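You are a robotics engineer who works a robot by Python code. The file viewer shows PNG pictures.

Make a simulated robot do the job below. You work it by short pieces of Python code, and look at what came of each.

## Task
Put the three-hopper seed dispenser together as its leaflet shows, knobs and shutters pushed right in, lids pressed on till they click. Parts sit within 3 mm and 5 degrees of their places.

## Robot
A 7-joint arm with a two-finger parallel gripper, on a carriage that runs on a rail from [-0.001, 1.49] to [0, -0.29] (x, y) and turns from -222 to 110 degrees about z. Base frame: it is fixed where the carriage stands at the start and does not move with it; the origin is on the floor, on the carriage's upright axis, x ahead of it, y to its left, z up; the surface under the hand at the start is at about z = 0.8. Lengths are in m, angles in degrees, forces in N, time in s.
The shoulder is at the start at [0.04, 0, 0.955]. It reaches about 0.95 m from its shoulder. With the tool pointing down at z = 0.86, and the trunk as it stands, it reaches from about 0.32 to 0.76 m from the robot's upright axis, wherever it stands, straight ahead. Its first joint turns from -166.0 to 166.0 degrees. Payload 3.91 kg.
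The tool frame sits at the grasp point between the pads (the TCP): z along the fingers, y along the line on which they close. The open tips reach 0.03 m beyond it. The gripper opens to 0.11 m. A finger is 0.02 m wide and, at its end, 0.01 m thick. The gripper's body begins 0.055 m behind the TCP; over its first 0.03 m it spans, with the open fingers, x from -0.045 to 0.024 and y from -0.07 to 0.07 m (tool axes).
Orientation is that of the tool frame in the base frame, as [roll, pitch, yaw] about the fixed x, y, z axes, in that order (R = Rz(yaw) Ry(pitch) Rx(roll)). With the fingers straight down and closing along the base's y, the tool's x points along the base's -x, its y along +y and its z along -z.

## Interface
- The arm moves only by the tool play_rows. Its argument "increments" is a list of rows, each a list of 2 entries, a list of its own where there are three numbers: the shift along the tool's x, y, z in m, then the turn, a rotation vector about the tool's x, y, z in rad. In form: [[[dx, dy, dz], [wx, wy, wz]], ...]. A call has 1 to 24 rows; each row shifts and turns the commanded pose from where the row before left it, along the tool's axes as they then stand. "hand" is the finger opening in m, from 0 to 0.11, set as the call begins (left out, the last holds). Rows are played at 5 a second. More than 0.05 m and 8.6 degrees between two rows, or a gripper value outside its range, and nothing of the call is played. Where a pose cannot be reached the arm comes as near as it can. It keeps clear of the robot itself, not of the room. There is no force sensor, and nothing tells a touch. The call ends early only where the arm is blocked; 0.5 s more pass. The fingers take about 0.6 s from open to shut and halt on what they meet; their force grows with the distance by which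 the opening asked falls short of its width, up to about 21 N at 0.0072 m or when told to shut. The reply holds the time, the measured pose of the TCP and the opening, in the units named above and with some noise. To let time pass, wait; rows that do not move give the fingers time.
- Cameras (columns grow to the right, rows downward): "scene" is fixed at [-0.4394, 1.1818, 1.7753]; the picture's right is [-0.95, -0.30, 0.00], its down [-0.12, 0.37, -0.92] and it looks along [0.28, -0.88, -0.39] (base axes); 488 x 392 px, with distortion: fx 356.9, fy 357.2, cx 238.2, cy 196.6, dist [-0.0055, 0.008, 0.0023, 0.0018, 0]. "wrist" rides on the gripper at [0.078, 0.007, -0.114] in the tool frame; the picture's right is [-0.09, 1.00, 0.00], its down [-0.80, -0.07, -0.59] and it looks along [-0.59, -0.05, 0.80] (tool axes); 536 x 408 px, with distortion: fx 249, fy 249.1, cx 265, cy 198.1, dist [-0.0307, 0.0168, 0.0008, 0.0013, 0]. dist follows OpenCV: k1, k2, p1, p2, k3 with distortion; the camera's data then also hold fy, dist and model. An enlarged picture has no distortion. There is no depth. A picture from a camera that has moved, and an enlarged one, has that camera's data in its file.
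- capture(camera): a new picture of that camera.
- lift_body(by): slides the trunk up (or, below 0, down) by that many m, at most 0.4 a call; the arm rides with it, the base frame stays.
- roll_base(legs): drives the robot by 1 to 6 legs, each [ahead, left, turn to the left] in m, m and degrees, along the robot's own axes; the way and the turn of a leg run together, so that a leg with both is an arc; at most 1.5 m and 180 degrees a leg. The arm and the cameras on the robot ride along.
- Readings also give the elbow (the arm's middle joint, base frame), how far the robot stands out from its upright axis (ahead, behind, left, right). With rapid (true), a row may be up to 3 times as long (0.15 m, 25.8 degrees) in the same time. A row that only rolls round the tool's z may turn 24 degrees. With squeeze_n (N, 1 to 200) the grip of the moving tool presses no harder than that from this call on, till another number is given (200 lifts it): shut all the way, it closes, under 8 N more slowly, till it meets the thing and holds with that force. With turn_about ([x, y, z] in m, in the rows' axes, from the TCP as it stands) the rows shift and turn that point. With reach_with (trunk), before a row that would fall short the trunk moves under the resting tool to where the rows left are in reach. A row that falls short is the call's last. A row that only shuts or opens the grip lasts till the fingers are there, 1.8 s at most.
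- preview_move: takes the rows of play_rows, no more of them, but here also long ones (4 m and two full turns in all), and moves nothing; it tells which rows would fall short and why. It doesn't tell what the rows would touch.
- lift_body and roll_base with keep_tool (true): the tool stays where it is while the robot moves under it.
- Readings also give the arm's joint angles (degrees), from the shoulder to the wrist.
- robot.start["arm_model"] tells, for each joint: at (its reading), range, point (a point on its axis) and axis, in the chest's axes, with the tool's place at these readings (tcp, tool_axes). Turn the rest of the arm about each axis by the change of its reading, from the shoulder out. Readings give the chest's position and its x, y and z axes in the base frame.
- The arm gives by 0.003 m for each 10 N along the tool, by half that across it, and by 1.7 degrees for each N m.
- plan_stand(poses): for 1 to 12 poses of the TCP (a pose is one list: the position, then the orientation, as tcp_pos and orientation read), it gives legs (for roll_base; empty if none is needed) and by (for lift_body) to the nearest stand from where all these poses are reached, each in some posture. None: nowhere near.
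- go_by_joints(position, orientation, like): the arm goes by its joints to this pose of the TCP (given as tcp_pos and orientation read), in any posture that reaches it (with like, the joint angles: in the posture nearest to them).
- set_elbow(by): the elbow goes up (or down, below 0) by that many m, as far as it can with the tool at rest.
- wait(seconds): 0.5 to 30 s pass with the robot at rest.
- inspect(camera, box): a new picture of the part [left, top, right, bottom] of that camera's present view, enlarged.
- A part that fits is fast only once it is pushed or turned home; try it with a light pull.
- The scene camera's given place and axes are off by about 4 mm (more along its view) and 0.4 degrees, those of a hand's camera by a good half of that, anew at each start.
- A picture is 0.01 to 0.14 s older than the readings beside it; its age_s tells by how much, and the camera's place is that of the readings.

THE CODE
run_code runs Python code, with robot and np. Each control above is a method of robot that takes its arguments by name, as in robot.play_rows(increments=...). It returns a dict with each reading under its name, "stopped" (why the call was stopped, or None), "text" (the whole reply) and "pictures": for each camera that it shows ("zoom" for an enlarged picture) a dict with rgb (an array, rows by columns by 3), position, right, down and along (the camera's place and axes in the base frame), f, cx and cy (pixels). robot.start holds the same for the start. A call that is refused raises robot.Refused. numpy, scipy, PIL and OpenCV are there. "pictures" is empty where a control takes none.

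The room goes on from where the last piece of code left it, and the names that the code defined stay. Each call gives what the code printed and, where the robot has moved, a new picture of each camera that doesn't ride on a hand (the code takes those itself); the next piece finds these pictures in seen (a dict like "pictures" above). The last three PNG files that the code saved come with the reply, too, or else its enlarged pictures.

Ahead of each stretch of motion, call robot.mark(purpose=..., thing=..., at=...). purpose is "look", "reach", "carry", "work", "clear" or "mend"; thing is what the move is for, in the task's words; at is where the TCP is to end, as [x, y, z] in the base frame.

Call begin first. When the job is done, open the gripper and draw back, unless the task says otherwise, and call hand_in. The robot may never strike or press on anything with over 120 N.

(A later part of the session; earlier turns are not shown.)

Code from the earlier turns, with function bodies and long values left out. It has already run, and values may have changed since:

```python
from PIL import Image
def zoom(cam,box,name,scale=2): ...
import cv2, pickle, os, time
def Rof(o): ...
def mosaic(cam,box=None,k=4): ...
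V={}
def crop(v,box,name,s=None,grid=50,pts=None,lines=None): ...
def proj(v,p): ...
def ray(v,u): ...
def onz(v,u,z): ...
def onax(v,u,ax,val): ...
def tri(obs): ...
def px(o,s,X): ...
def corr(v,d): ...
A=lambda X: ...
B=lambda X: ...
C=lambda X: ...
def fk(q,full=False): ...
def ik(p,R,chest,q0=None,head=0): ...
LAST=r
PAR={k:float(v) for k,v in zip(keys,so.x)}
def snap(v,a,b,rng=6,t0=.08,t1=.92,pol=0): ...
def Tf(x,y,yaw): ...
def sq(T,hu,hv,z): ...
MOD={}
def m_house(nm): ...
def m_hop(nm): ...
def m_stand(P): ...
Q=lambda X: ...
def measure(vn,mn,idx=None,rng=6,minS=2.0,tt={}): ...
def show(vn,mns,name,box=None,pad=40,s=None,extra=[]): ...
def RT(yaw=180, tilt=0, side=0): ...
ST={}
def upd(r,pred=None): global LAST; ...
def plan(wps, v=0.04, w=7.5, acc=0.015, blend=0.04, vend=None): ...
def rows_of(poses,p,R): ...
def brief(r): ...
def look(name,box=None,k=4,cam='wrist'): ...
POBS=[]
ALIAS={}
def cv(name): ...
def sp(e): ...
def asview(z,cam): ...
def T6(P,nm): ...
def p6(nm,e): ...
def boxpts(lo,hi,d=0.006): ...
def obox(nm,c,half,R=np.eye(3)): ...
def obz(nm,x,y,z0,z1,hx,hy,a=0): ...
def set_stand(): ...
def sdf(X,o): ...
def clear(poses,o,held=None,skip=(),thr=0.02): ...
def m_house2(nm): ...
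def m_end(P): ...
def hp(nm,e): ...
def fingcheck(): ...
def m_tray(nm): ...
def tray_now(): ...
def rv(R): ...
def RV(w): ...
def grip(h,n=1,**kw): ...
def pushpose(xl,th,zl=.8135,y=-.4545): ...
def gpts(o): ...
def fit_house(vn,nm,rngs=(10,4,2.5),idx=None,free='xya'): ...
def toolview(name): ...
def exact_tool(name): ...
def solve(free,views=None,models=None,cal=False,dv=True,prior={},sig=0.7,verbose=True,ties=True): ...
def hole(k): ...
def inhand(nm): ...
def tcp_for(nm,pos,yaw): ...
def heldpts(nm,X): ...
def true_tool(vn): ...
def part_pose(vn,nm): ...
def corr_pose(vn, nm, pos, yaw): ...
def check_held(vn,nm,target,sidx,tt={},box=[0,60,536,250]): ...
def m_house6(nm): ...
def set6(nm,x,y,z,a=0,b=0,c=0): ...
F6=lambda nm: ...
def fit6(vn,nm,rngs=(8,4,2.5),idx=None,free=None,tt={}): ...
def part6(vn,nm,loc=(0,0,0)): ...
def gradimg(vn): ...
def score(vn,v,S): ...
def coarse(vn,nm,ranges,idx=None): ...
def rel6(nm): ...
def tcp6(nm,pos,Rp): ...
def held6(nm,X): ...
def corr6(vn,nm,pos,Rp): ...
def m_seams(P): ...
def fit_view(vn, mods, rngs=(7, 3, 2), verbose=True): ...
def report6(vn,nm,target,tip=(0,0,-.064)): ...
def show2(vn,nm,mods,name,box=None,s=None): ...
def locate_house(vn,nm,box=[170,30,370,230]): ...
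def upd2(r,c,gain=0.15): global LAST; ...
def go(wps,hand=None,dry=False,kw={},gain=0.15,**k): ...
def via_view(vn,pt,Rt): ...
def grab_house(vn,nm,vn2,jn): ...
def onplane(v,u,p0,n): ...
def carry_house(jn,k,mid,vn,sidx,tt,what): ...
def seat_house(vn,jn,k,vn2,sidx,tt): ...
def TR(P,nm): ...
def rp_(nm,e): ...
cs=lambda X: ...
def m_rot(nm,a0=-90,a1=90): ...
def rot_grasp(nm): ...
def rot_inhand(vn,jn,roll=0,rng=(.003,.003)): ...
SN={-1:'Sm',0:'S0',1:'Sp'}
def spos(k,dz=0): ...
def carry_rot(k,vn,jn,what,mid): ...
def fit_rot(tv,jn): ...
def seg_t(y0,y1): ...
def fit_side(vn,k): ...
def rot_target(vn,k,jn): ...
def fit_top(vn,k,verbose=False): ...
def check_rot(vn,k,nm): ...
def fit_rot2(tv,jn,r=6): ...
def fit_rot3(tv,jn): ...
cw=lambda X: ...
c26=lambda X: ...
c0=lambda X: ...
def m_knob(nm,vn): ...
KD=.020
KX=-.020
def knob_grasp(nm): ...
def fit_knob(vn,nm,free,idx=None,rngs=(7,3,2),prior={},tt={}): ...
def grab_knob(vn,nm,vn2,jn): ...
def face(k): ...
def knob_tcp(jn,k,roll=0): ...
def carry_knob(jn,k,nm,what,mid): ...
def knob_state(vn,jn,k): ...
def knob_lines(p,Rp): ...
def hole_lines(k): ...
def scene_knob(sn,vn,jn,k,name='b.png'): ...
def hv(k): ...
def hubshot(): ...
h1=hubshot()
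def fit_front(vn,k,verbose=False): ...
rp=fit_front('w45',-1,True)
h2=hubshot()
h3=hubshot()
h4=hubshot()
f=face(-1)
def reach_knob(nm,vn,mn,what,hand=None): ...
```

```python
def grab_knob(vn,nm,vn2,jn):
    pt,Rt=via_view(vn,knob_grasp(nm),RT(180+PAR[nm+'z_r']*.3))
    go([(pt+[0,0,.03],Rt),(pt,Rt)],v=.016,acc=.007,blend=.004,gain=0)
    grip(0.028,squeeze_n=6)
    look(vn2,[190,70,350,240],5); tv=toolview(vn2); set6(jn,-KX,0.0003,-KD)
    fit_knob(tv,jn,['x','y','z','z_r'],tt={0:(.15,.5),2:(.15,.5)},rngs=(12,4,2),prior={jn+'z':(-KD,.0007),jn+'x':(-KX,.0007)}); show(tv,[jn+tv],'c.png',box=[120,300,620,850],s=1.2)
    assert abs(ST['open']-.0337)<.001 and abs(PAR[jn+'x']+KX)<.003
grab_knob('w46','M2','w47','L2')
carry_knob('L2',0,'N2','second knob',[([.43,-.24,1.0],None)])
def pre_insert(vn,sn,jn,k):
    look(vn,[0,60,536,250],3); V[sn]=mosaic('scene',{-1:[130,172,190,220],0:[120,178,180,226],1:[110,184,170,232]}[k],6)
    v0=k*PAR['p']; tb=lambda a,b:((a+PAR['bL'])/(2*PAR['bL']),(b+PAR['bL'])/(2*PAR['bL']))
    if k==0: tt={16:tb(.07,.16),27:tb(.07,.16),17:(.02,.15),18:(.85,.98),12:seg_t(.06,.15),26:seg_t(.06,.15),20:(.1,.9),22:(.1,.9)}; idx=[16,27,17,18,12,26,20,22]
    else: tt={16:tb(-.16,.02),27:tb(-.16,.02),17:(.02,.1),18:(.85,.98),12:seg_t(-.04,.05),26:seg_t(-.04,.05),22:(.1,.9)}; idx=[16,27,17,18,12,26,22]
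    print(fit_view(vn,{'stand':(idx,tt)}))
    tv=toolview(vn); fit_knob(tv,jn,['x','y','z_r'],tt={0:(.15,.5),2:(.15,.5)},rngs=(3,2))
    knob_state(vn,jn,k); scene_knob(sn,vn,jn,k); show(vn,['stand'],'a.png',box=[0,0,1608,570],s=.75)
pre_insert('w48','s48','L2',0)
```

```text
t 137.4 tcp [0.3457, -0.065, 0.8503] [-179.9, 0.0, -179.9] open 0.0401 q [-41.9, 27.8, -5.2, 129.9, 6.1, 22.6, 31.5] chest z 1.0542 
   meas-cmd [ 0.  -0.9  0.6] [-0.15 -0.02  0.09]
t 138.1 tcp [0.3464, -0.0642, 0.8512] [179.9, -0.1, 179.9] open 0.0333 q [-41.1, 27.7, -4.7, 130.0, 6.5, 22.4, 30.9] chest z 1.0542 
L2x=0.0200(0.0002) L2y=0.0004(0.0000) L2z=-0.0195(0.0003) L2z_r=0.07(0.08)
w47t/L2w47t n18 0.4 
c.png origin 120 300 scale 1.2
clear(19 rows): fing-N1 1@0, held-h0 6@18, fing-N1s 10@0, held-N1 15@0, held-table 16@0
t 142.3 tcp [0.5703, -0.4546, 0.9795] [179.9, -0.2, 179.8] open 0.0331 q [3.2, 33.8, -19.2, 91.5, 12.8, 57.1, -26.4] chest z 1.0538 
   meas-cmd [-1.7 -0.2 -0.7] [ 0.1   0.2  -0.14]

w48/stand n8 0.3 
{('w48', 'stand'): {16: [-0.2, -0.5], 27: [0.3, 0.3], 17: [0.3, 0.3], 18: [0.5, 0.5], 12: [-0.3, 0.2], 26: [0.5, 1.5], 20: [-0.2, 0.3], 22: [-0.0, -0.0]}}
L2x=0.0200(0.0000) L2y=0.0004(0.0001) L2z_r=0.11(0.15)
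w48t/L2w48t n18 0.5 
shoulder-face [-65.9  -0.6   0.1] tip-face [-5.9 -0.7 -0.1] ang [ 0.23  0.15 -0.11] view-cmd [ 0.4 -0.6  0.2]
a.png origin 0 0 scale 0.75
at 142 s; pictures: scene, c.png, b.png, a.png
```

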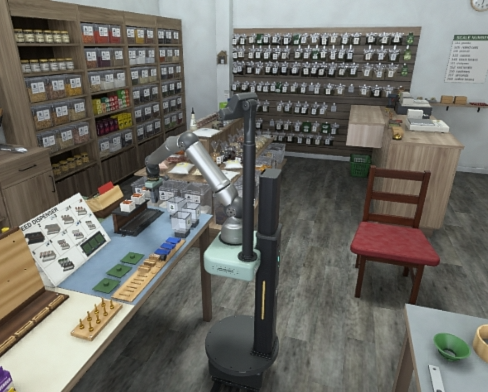

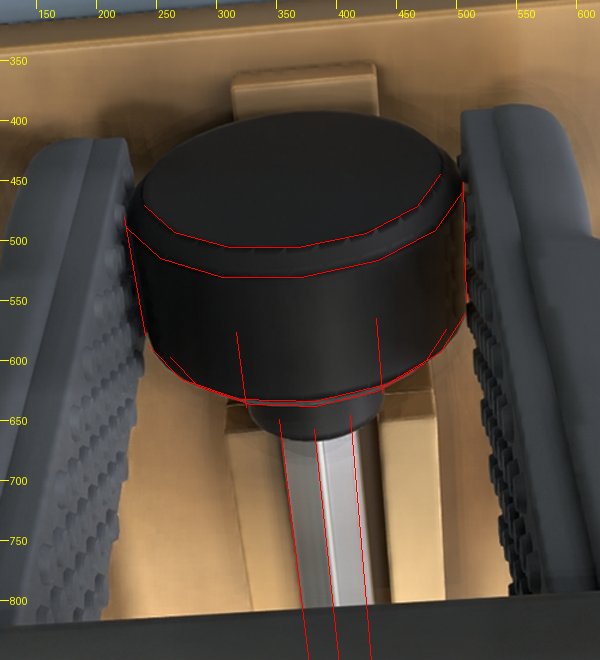

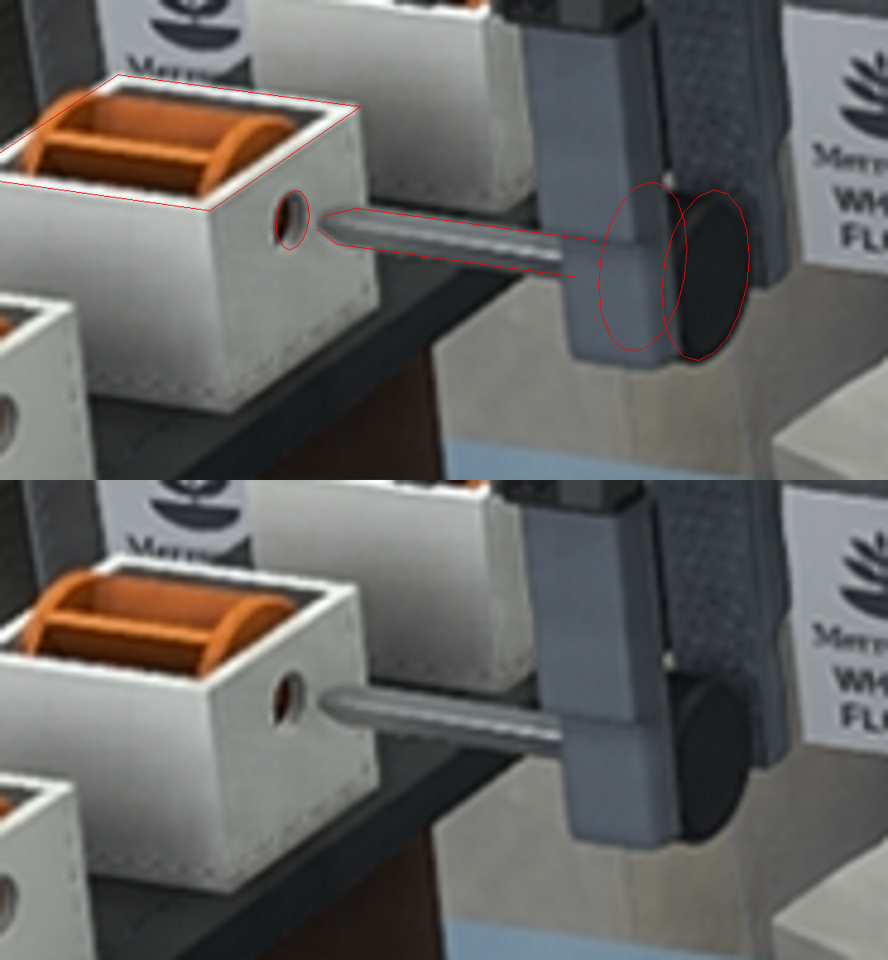

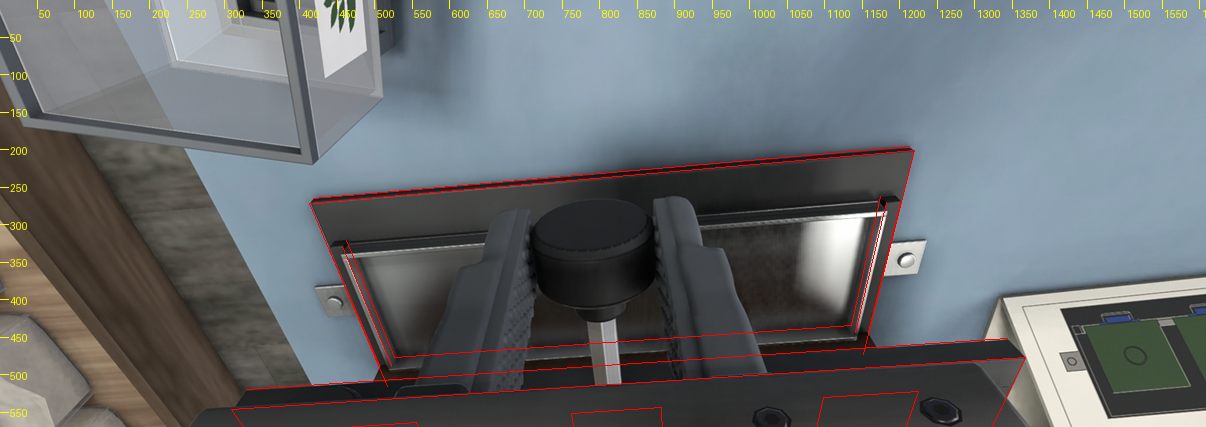

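```python
def push_knob(vn,jn,k,vn2,what,roll=0):
    pt,Rt=via_view(vn,*knob_tcp(jn,k,roll))
    robot.mark(purpose='work',thing=what+': push it right in',at=pt.round(4).tolist())
    go([(pt+[-.062,0,0],Rt),(pt+[-.04,0,0],Rt,.007),(pt+[-.008,0,0],Rt,.011),(pt+[.0025,0,0],Rt,.005)],v=.008,acc=.005,blend=.001,gain=0)
    look(vn2,[60,0,480,245],3); tv=toolview(vn2); fit_knob(tv,jn,['x','y','z_r'],idx=[5,6]+list(range(7,25)),rngs=(8,4,2))
    fit_front(vn2,k,True); knob_state(vn2,jn,k)
    Image.fromarray((255*(np.hstack([h3,hubshot()])/255)**0.7).astype(np.uint8)).resize((1280,490)).save('a.png')
push_knob('w48','L2',0,'w49','second knob',1.5)
```

```text
t 144.8 tcp [0.6375, -0.4541, 0.9806] [-178.6, 0.0, 179.9] open 0.0331 q [3.1, 42.7, -18.5, 75.6, 12.4, 63.3, -22.6] chest z 1.0554 
   meas-cmd [-2.5 -0.8  0.6] [ 0.32  0.11 -0.14]
L2x=0.0199(0.0000) L2y=0.0005(0.0002) L2z_r=0.32(0.27)
w49t/L2w49t n20 0.4 

w49/stand n6 0.3 ; w49/S0 n1 0.6 
shoulder-face [0.5 0.7 0.8] tip-face [60.5  0.9  0.9] ang [-1.46 -0.15  0.24] view-cmd [-1.6 -0.1  0.9]
at 145 s; pictures: scene, a.png
```

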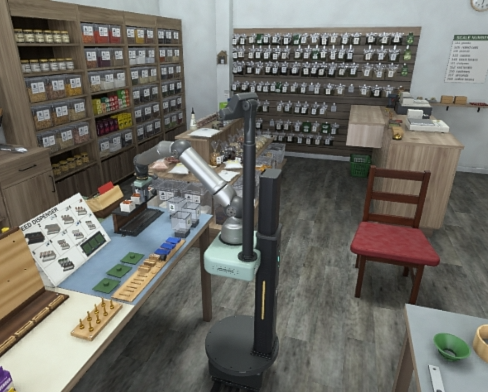

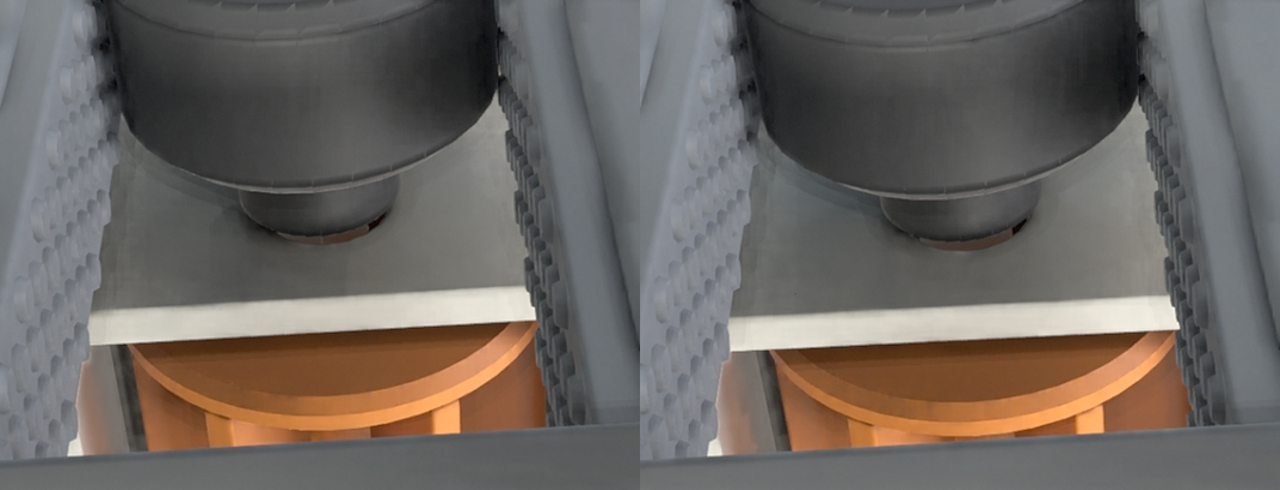

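```python
robot.mark(purpose='clear',thing='second knob',at=(ST['p']+[0,0,.04]).round(4).tolist())
grip(0.042,squeeze_n=7)
f=face(0); obz('k0',f[0]-.02,f[1],f[2]-.018,f[2]+.016,.009,.017)
reach_knob('N1','w50','M3','third knob')
```

```text
t 145.3 tcp [0.6403, -0.4547, 0.9787] [-178.6, -0.1, 179.9] open 0.0418 q [3.2, 43.0, -18.5, 75.1, 12.5, 63.5, -22.6] chest z 1.0554 
clear(16 rows): fing-k0 3@0, fing-h0 7@0, fing-N1 12@15
t 148.9 tcp [0.3444, -0.1142, 0.8871] [179.9, 0.0, -180.0] open 0.0418 q [-38.9, 19.8, -9.0, 134.7, 7.2, 25.6, 23.8] chest z 1.0551 
   meas-cmd [-1.8 -1.7 -0.4] [0.1 0.  0. ]
M3x=0.3650(0.0000) M3y=-0.1117(0.0000) M3z_r=-0.32(0.09)
w50/M3w50 n18 0.5 [2]
b.png origin 0 150 scale 1.2
view-cmd [-1.8708  0.5127 -0.9519]
at 149 s; pictures: scene, b.png
```

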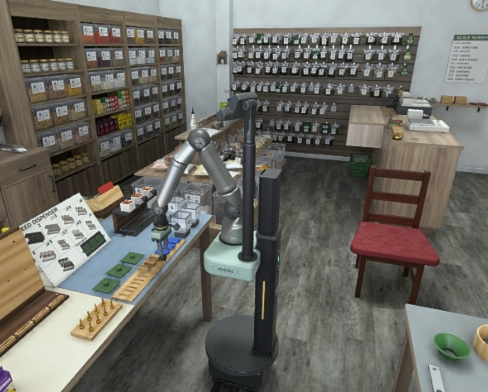

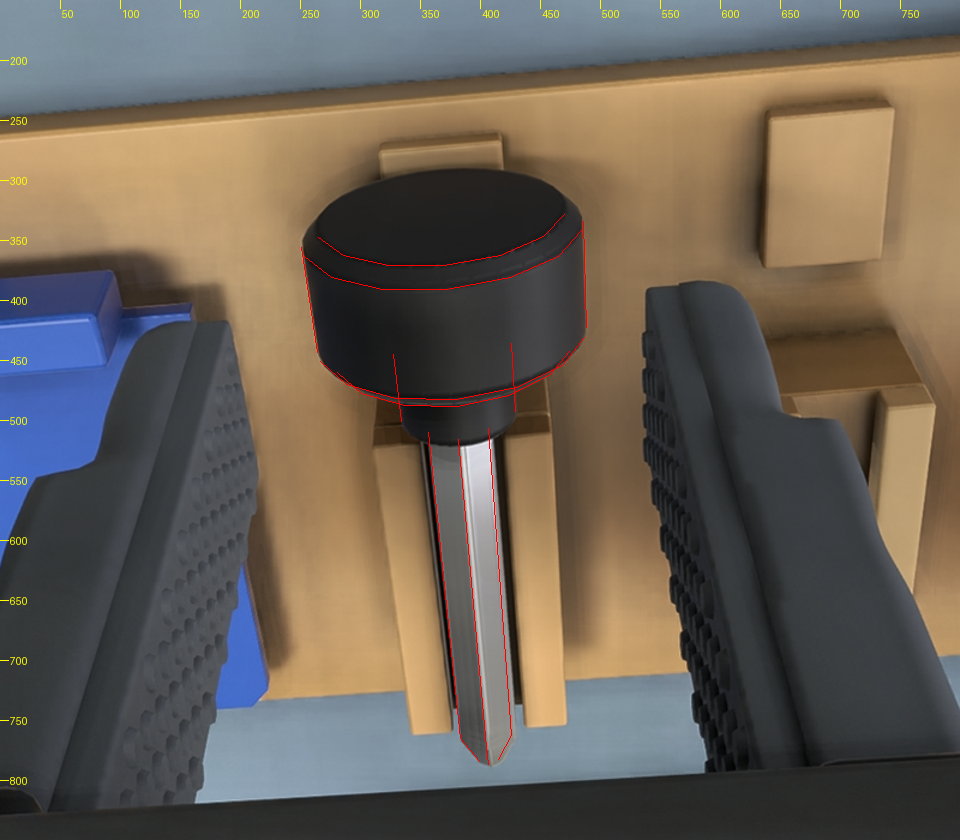

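```python
look('w50b',[0,90,230,240],4); ALIAS['w50b']='w50'
crop(V['w50b'],[0,0,920,600],'d.png',1.3)
grab_knob('w50','M3','w51','L3'); os.remove('c.png')
carry_knob('L3',1,'N1','third knob',[([.41,-.23,.98],None)])
pre_insert('w52','s52','L3',1)
```

```text
t 150.2 tcp [0.3472, -0.113, 0.8507] [179.8, 0.1, -179.9] open 0.0418 q [-36.9, 25.7, -6.9, 134.7, 9.1, 19.8, 21.9] chest z 1.0551 
   meas-cmd [ 0.3 -0.8  0. ] [ 0.38 -0.18  0.17]
t 151.1 tcp [0.3473, -0.1129, 0.8508] [179.8, 0.1, -179.9] open 0.0333 q [-36.9, 25.7, -6.9, 134.7, 9.1, 19.8, 21.9] chest z 1.0551 
L3x=0.0190(0.0002) L3y=0.0002(0.0000) L3z=-0.0211(0.0003) L3z_r=-0.85(0.08)
w51t/L3w51t n18 0.4 
c.png origin 120 300 scale 1.2
clear(16 rows): held-h1 6@15, held-table 16@0
t 154.7 tcp [0.5717, -0.3498, 0.982] [179.8, 0.0, -178.9] open 0.0332 q [-6.6, 30.5, -16.8, 96.2, 10.5, 54.9, -15.5] chest z 1.0551 
   meas-cmd [-0.6  1.1  0.2] [0.2  0.   0.13]

w52/stand n6 0.2 
{('w52', 'stand'): {16: [-0.1, -0.2], 27: [0.2, -0.2], 17: [-0.0, -0.0], 18: [0.4, 0.4], 26: [0.1, 0.1], 22: [0.3, 0.3]}}
L3x=0.0190(0.0000) L3y=0.0002(0.0001) L3z_r=-0.63(0.15)
w52t/L3w52t n18 0.5 
shoulder-face [-65.8   0.7   0.5] tip-face [-5.8  1.3  0.5] ang [ 0.17 -0.02  0.6 ] view-cmd [0.3 0.4 0.5]
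a.png origin 0 0 scale 0.75
at 155 s; pictures: scene, d.png, b.png, a.png
```

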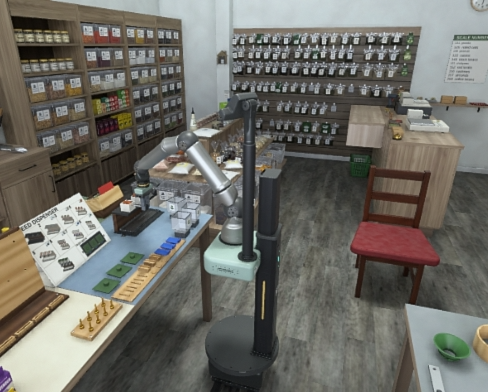

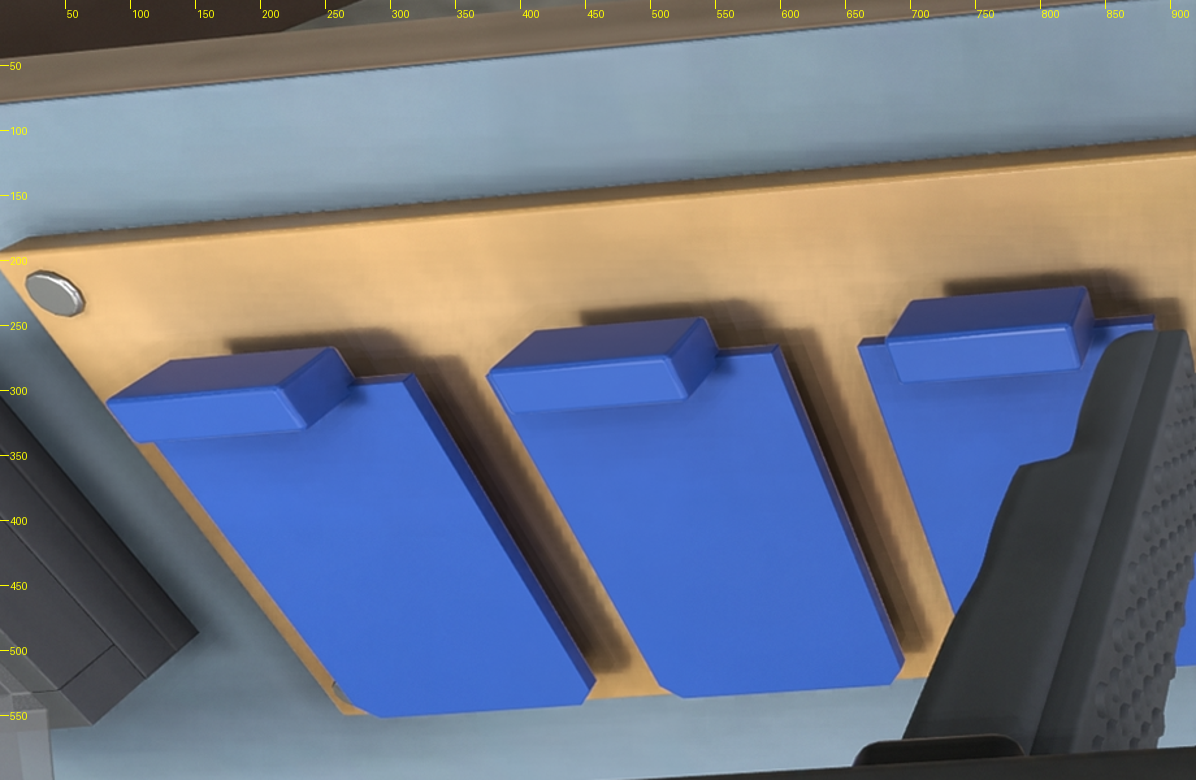

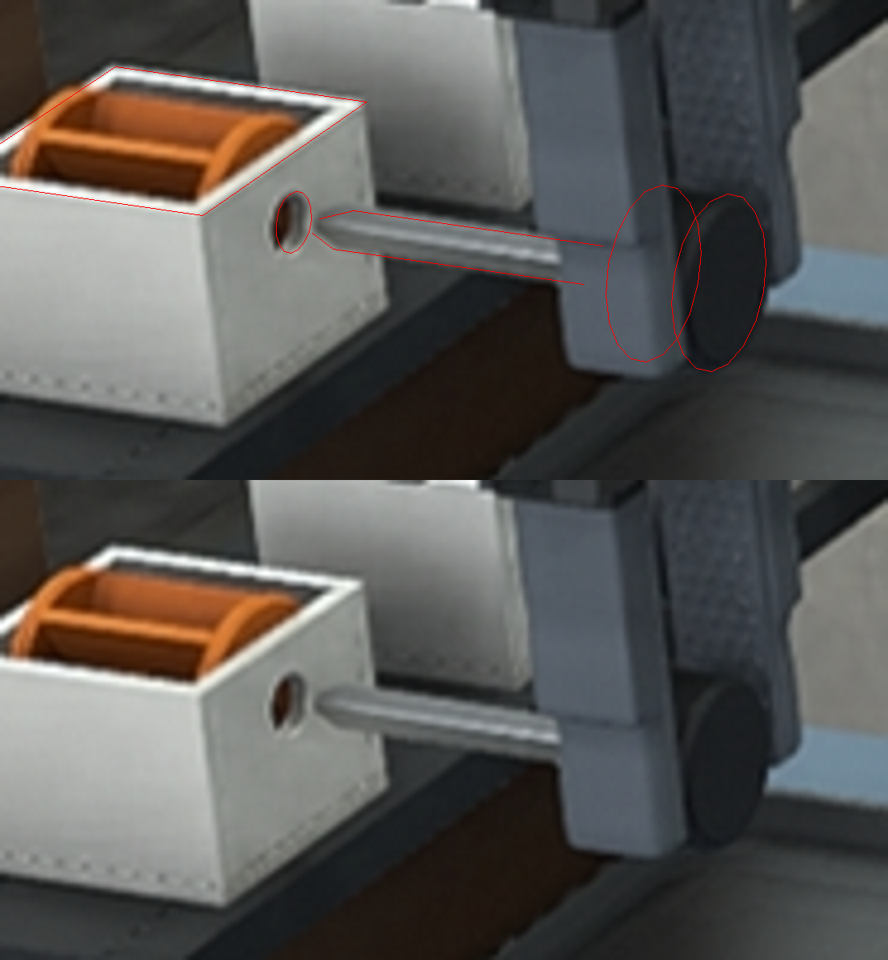

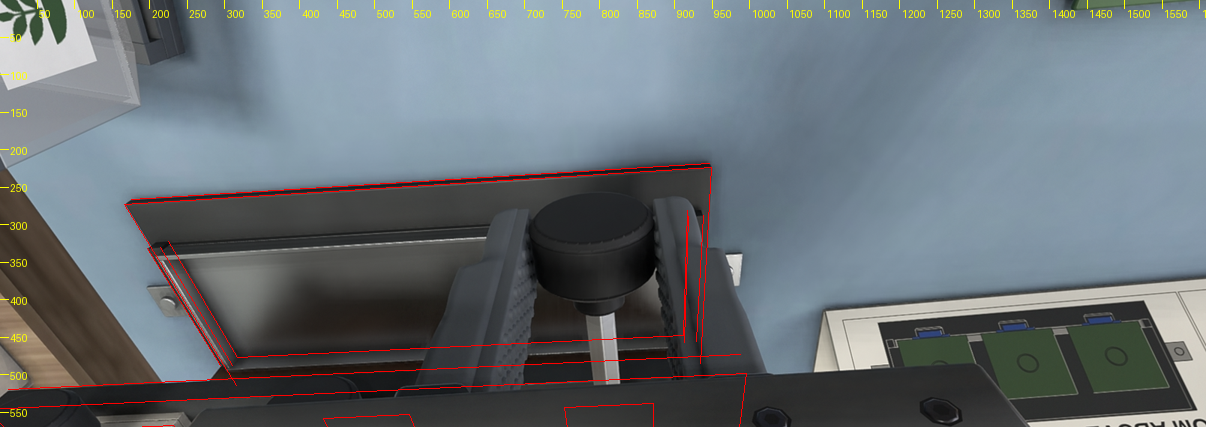

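```python
PAR['Spy']+=.0005
push_knob('w52','L3',1,'w53','third knob',0.5)
V['s53']=mosaic('scene',[145,195,215,252],6)
crop(V['s53'],[0,0,420,342],'b.png',2.9,20)
```

```text
t 157.2 tcp [0.6389, -0.3502, 0.9823] [-179.7, -0.1, -179.3] open 0.0332 q [-6.3, 40.2, -17.9, 79.7, 12.6, 62.2, -14.4] chest z 1.0557 
   meas-cmd [-1.6  0.3  0.9] [0.34 0.07 0.18]
L3x=0.0190(0.0000) L3y=0.0001(0.0002) L3z_r=-0.64(0.28)
w53t/L3w53t n20 0.5 

w53/stand n6 0.3 ; w53/Sp n1 1.8 
shoulder-face [2.1 0.7 0.2] tip-face [62.1  0.7  0. ] ang [-0.36  0.17  0.01] view-cmd [-0.   1.2  0.7]
at 157 s; pictures: scene, a.png, b.png
```

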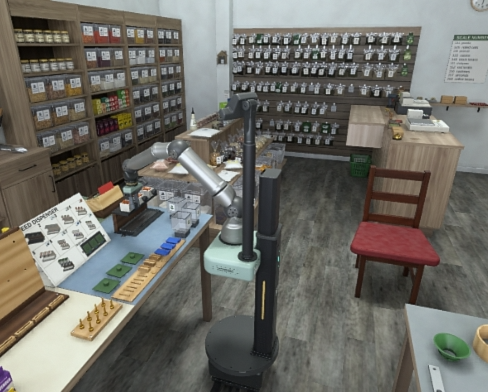

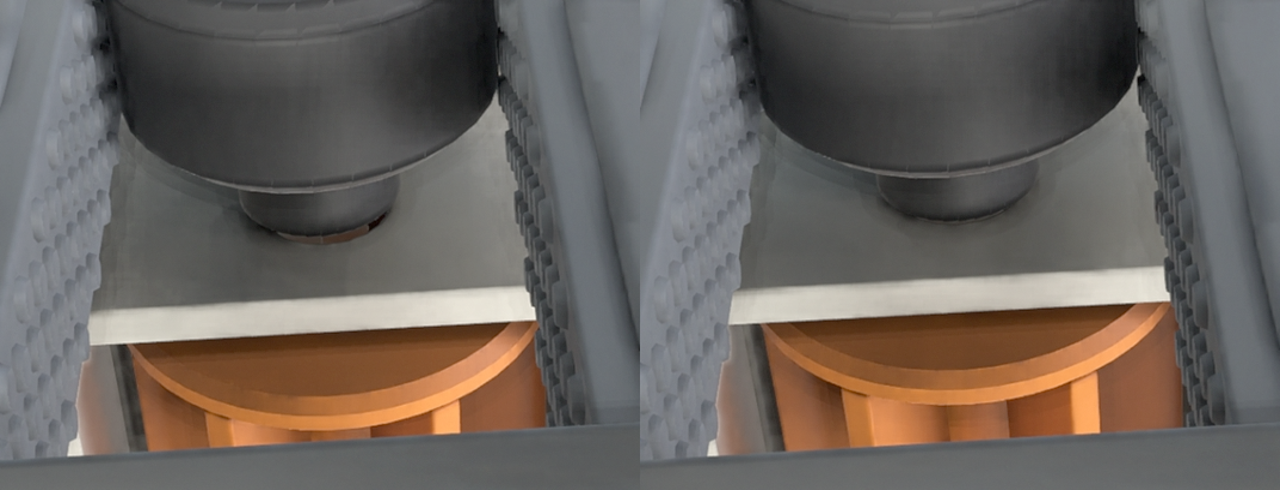

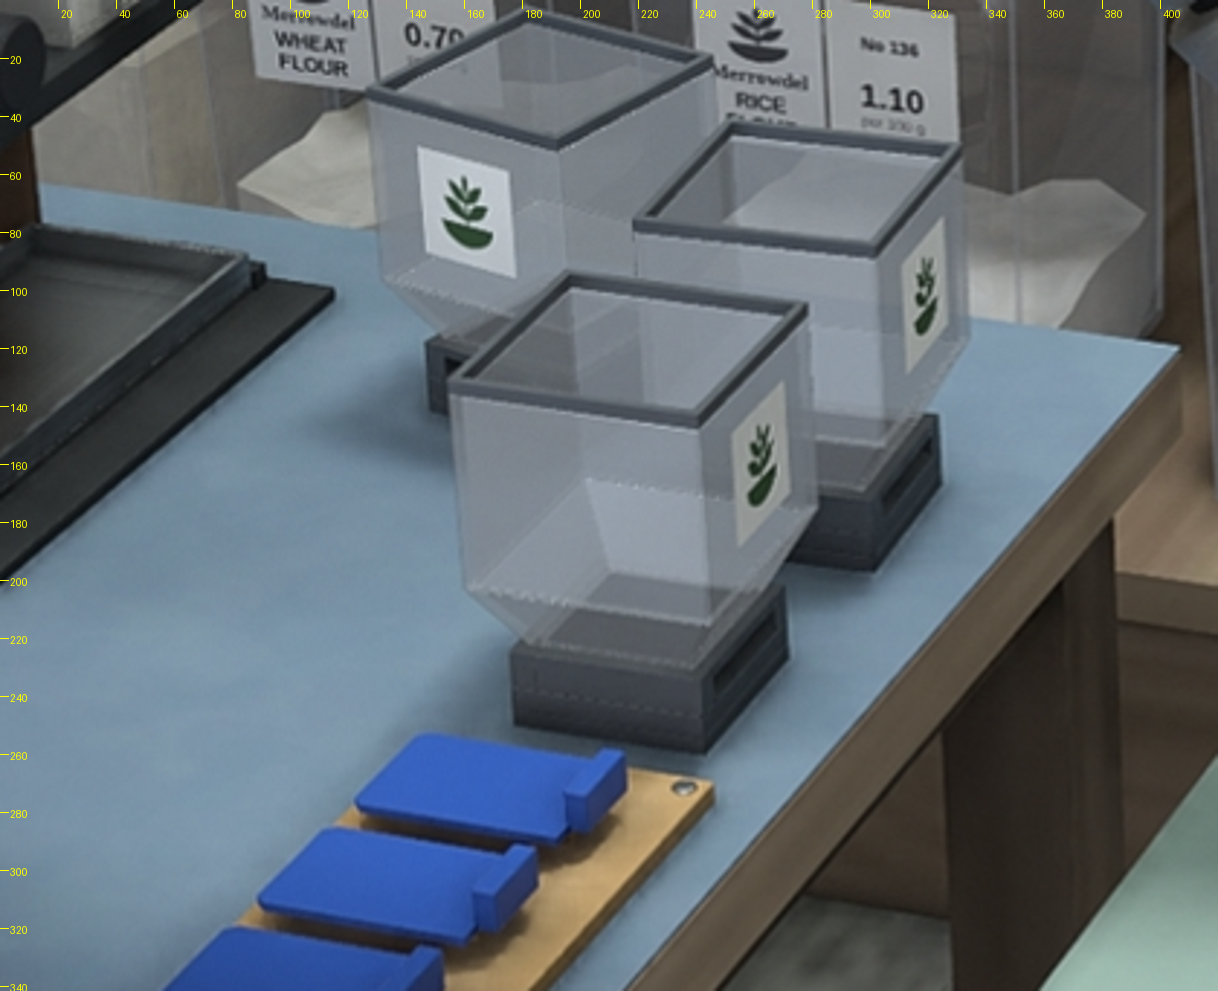

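```python
robot.mark(purpose='clear',thing='third knob',at=(ST['p']+[0,0,.04]).round(4).tolist())
grip(0.046,squeeze_n=7)
f=face(1); obz('k1',f[0]-.02,f[1],f[2]-.018,f[2]+.016,.009,.017)
Image.fromarray((255*(np.hstack([h3,hubshot()])/255)**0.7).astype(np.uint8)).resize((1000,383)).save('c.png')
def gam(v,g=.55): w=dict(v); w['rgb']=(255*(v['rgb']/255)**g).astype(np.uint8); return w
crop(gam(V['w0']),[20,440,200,640],'a.png',5,20)
crop(gam(V['s53']),[165,190,285,270],'b.png',9,10)
```

```text
t 157.7 tcp [0.6391, -0.3502, 0.9825] [-179.1, 0.0, -179.3] open 0.0459 q [-6.7, 40.1, -18.2, 79.8, 12.3, 61.9, -14.1] chest z 1.0558
at 158 s; pictures: scene, c.png, a.png, b.png
```

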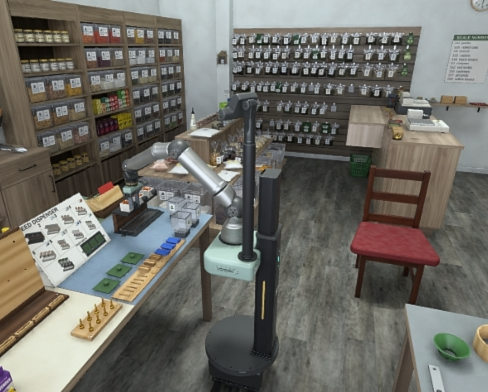

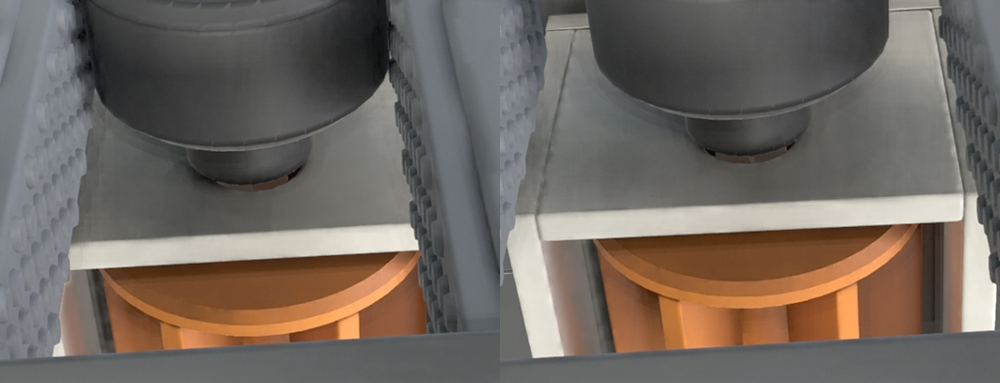

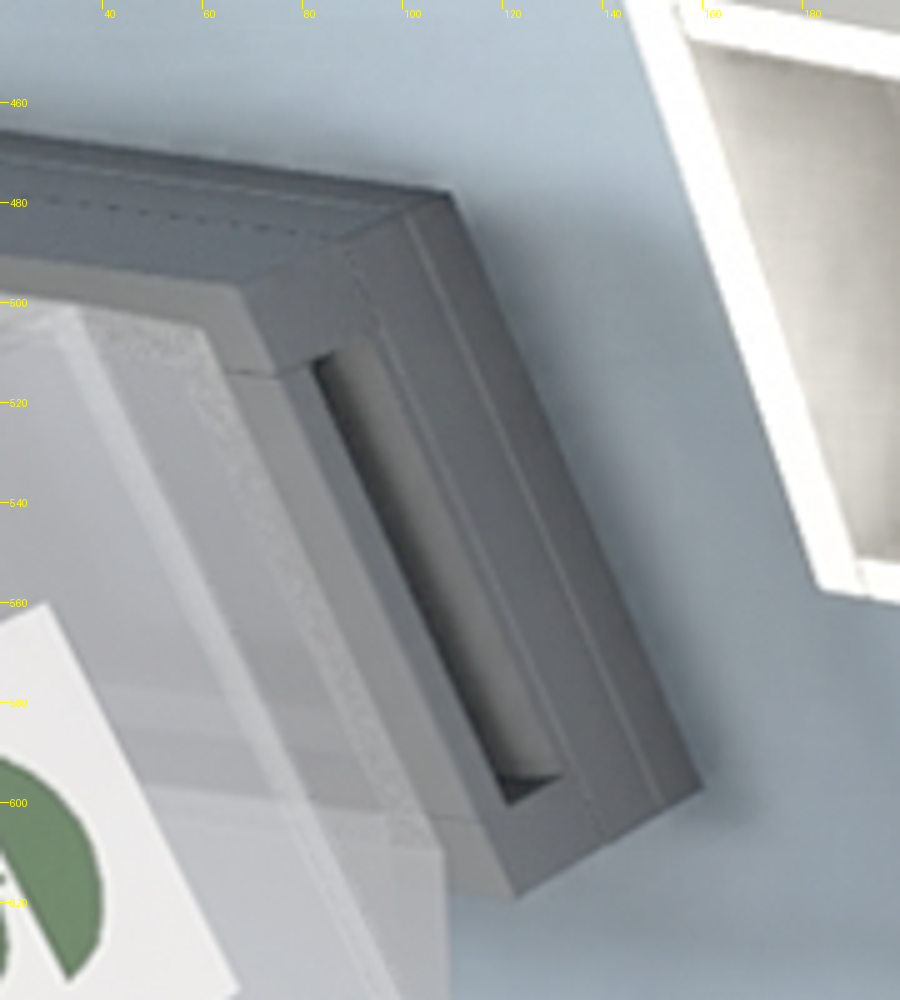

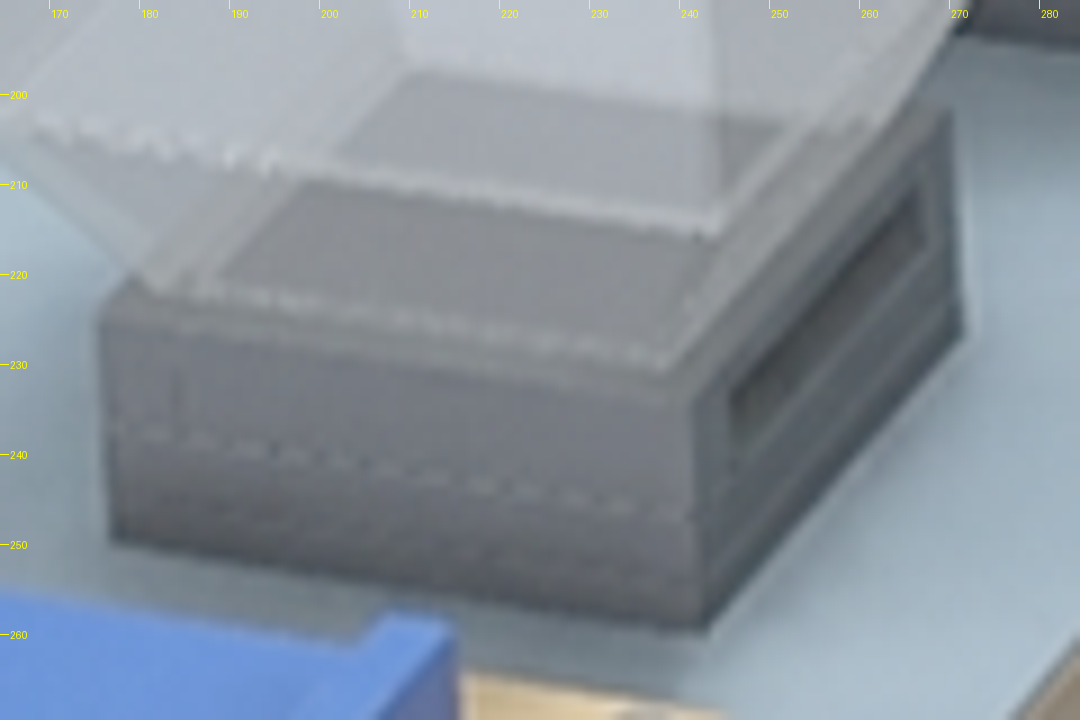

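```python
PAR.update(cc=.0325,cz=.828,ck=.806,cs0=.814,cs1=.822,csw=.024)
for X,e in [((451,192),'-cc,-cc,zt'),((238,286),'-cc,-cc,cz'),((706,788),'-cc,cc,zt'),((516,899),'-cc,cc,cz'),((409,211),'-cc,-cc,ck'),((663,810),'-cc,cc,ck'),((341,243),'-cc,-cc,cs0'),((603,842),'-cc,cc,cs0'),((312,362),'-cc,-csw,cs1'),((374,330),'-cc,-csw,cs0'),((509,806),'-cc,csw,cs1'),((566,772),'-cc,csw,cs0')]:
    POBS.append(('w0','H3',hp('H3',e),np.array(px((20,440),5,X))))
for X,e in [((110,542),'cc,cc,zt'),((100,318),'cc,cc,cz'),((708,633),'-cc,cc,zt'),((697,402),'-cc,cc,cz'),((965,333),'-cc,-cc,zt'),((950,105),'-cc,-cc,cz'),((731,400),'-cc,csw,cs1'),((922,175),'-cc,-csw,cs1'),((700,520),'-cc,cc,cs0')]:
    POBS.append(('s53','H1',hp('H1',e),np.array(px((165,190),9,X))))
for g in(6,3):
    measure('w42','H3',[0,1,3,4,5,7],rng=g); measure('w48','H3',[0,1,4,5],rng=g)
    rp=solve([m+c for m in('H1','H2','H3') for c in 'xya']+'Hz Hh Ht cc cz ck cs0 cs1 csw'.split(),models=['H1','H2','H3'],dv=False,ties=False,verbose=g==3)
print(rp[('w0','H3.pt')],rp[('s53','H1.pt')])
crop(gam(V['w42'],.8),[280,0,800,370],'a.png',2,lines=None)
v=cv('w42'); print(v['P'])
```

```text
H1x=0.3805(0.0001) H1y=-0.3902(0.0001) H1a=1.07(0.09) H2x=0.3802(0.0001) H2y=-0.5165(0.0001) H2a=3.65(0.10) H3x=0.5043(0.0001) H3y=-0.5732(0.0001) H3a=-103.14(0.09) Hz=0.9209(0.0002) Hh=0.0423(0.0001) Ht=0.0026(0.0001) cc=0.0319(0.0002) cz=0.8266(0.0004) ck=0.8060(0.0005) cs0=0.8146(0.0004) cs1=0.8225(0.0005) csw=0.0245(0.0004)
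w1/H1 n8 0.4 ; w1/H2 n8 0.3 ; w1/H3 n6 1.0 [3, 7]; w0/H1 n4 0.9 ; s0/H1 n4 0.5 [3]; s0/H3 n4 0.8 ; w42/H3 n4 0.9 [0]; w48/H3 n4 0.9 [1]; w0/H3.pt n12 0.9 [0, 1, 4, 6, 10, 11]; s53/H1.pt n9 1.4 [20]
{0: [0.1, 4.5], 1: [1.4, 4.3], 2: [-1.4, 0.7], 3: [0.3, 0.3], 4: [0.4, 4.4], 5: [0.1, 0.6], 6: [0.5, 4.0], 7: [0.3, 1.3], 8: [0.2, 0.7], 9: [0.4, 1.2], 10: [1.9, 2.4], 11: [2.0, 2.5]} {12: [1.3, -1.5], 13: [0.5, -1.3], 14: [-1.5, -1.7], 15: [-1.8, -0.8], 16: [-2.0, -0.7], 17: [-1.7, 0.3], 18: [-2.0, -0.4], 19: [-1.6, 0.1], 20: [-1.4, -2.3]}
[ 0.4959 -0.5523  1.0969]
at 158 s; pictures: a.png
```

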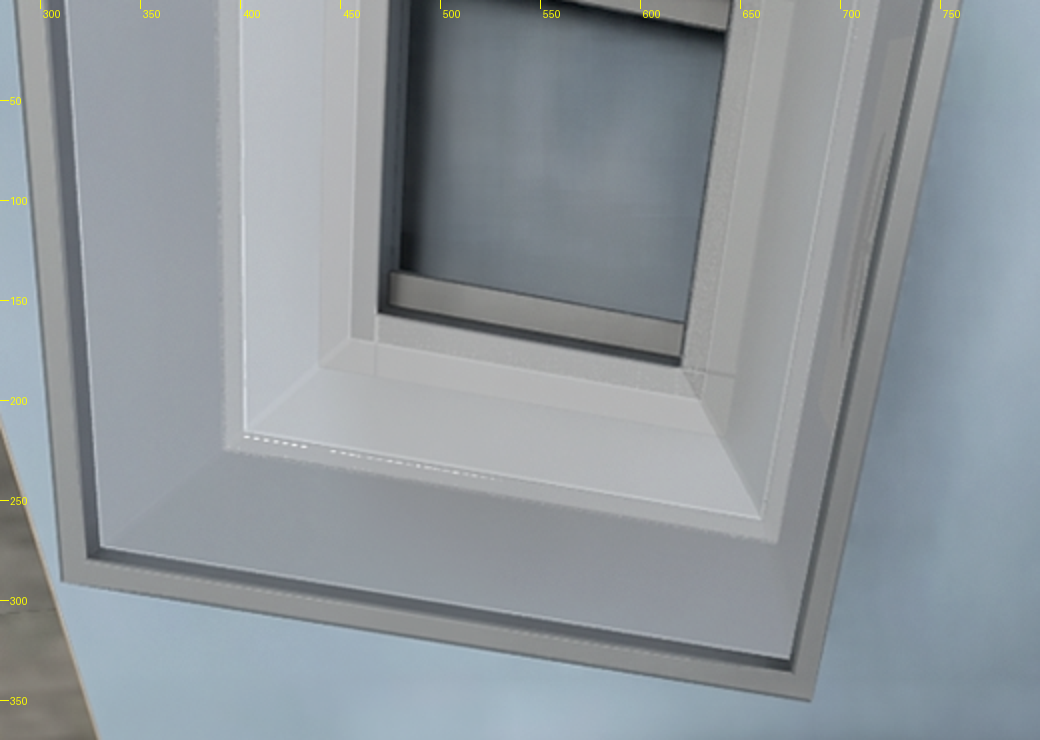

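```python
PAR.update(cc=.0328)
def body(r,dp):
    # after a trunk or base move the aim rides along
    e,w=upd2(r,(ST['cp']+dp,ST['cR']),0.5); brief(r); print('   meas-pred',(e*1000).round(1),np.degrees(w).round(2),r['trunk travel left (down, up)'],r['robot x, y, heading'])
print(LAST['trunk travel left (down, up)'])
r=robot.lift_body(by=0.085); body(r,np.array([0,0,.085]))
HD=.007
def hop_grasp(nm): return np.array([PAR[nm+'x'],PAR[nm+'y'],PAR['Hz']+HD]),RT(180+PAR[nm+'a'])
pg,Rg=hop_grasp('H3'); robot.mark(purpose='reach',thing='first hopper',at=pg.round(4).tolist())
W=[(pg+[0.02,0.04,.11],None),(pg+[0,0,.075],Rg),(pg+[0,0,.04],Rg,.025)]
po=go(W,dry=True,w=8.3); clear(po+[(pg,Rg)],.1)
```

```text
[-0.5, 0.09]
t 159.3 tcp [0.6406, -0.349, 1.0676] [-179.1, 0.0, -179.2] open 0.0459 q [-6.5, 40.0, -17.9, 79.8, 12.1, 62.0, -14.0] chest z 1.1393 
   meas-pred [0.1 1.5 1.2] [-0.26 -0.03  0.29] [-0.585, 0.005] [-0.0015, -0.2931, -0.0]
17 every row is in reach
clear(18 rows): fing-H3 5@17, fing-H2 15@17
at 159 s; pictures: scene
```

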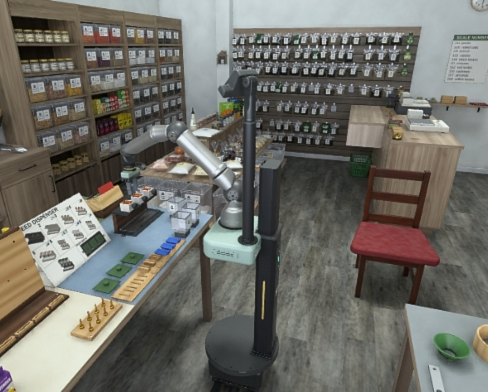

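```python
go(W,w=8.3,hand=.1)
def m_hop6(nm):
    def g(P):
        T=T6(P,nm); h=P['Hh']; i=h-P['Ht']; c=P['cc']; H=.120
        return sq(T,h,h,0)+sq(T,i,i,0)+[(T(-c,-c,-H),T(-c,c,-H)),(T(-h,-h,-.004),T(-h,-h,-P['Hb'])),(T(-h,h,-.004),T(-h,h,-P['Hb'])),(T(-h,-h,-P['Hb']),T(-h,h,-P['Hb']))]
    return g
PAR['Hb']=.066
def locate_hop(vn,nm,n2):
    look(vn,[140,0,400,240],3); set6(n2,PAR[nm+'x'],PAR[nm+'y'],PAR['Hz'],0,0,PAR[nm+'a']); MOD[n2]=m_hop6(n2)
    coarse(vn,n2,{n2+'x':(.004,.0004),n2+'y':(.004,.0004)},idx=list(range(8)))
    fit6(vn,n2,rngs=(3,2),idx=list(range(8)),free=[n2+c for c in('x','y','z','z_r')]); show(vn,[n2],'a.png',box=[0,0,780,720],s=1.3); print('view-cmd',(true_tool(vn)[0]-ST['cp'])*1000)
locate_hop('w54','H3','G3')
```

```text
t 163.1 tcp [0.5025, -0.5722, 0.9676] [-180.0, -0.4, 77.0] open 0.1003 q [3.9, 45.6, -38.1, 98.4, 36.0, 49.1, 44.7] chest z 1.1397 
   meas-cmd [-1.8  1.  -0.3] [ 0.39 -0.09  0.14]
G3x=0.5019(0.0001) G3y=-0.5741(0.0001) G3z=0.9217(0.0002) G3z_r=-103.37(0.09)
w54/G3 n8 0.3 [5]
a.png origin 0 0 scale 1.3
view-cmd [-1.6856  0.2123 -2.6702]
at 163 s; pictures: scene, a.png
```

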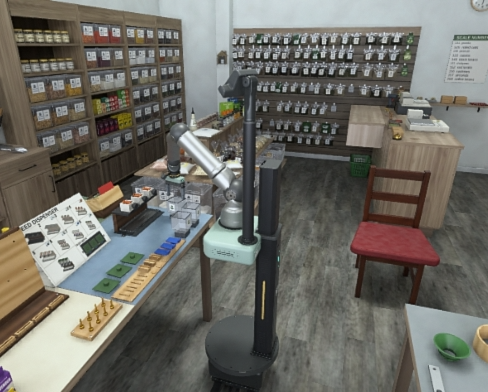

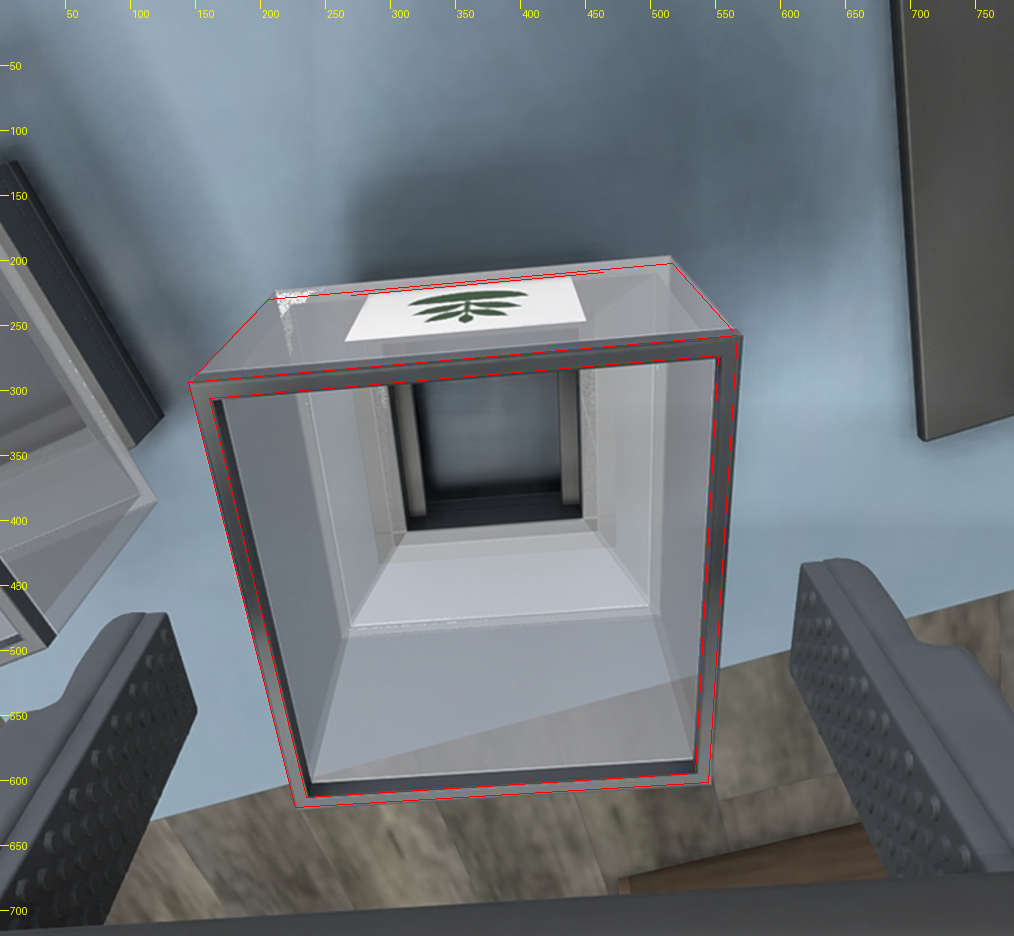

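```python
def grab_hop(vn,n2,vn2,dy=0):
    Rg=RT(180+PAR[n2+'z_r']); pg=np.array([PAR[n2+'x'],PAR[n2+'y'],PAR[n2+'z']+HD])+Rg@[0,dy,0]; pt,Rt=via_view(vn,pg,Rg)
    go([(pt+[0,0,.028],Rt),(pt,Rt)],v=.02,acc=.008,blend=.005)
    grip(0.079,squeeze_n=6)
    look(vn2,[140,40,400,250],4); return toolview(vn2)
tv=grab_hop('w54','G3','w55',.0005)
crop(gam(V[tv],.85),[0,0,1040,840],'a.png',1.15)
```

```text
t 164.5 tcp [0.5033, -0.5746, 0.9294] [179.8, -0.1, 76.6] open 0.1003 q [5.5, 48.9, -35.8, 98.5, 38.3, 45.3, 43.5] chest z 1.1397 
   meas-cmd [-0.7 -0.2 -1.9] [ 0.33 -0.17 -0.02]
t 166.1 tcp [0.5038, -0.5744, 0.9293] [179.8, -0.1, 76.6] open 0.0837 q [5.5, 48.9, -35.8, 98.4, 38.4, 45.3, 43.5] chest z 1.1397
at 166 s; pictures: scene, a.png
```

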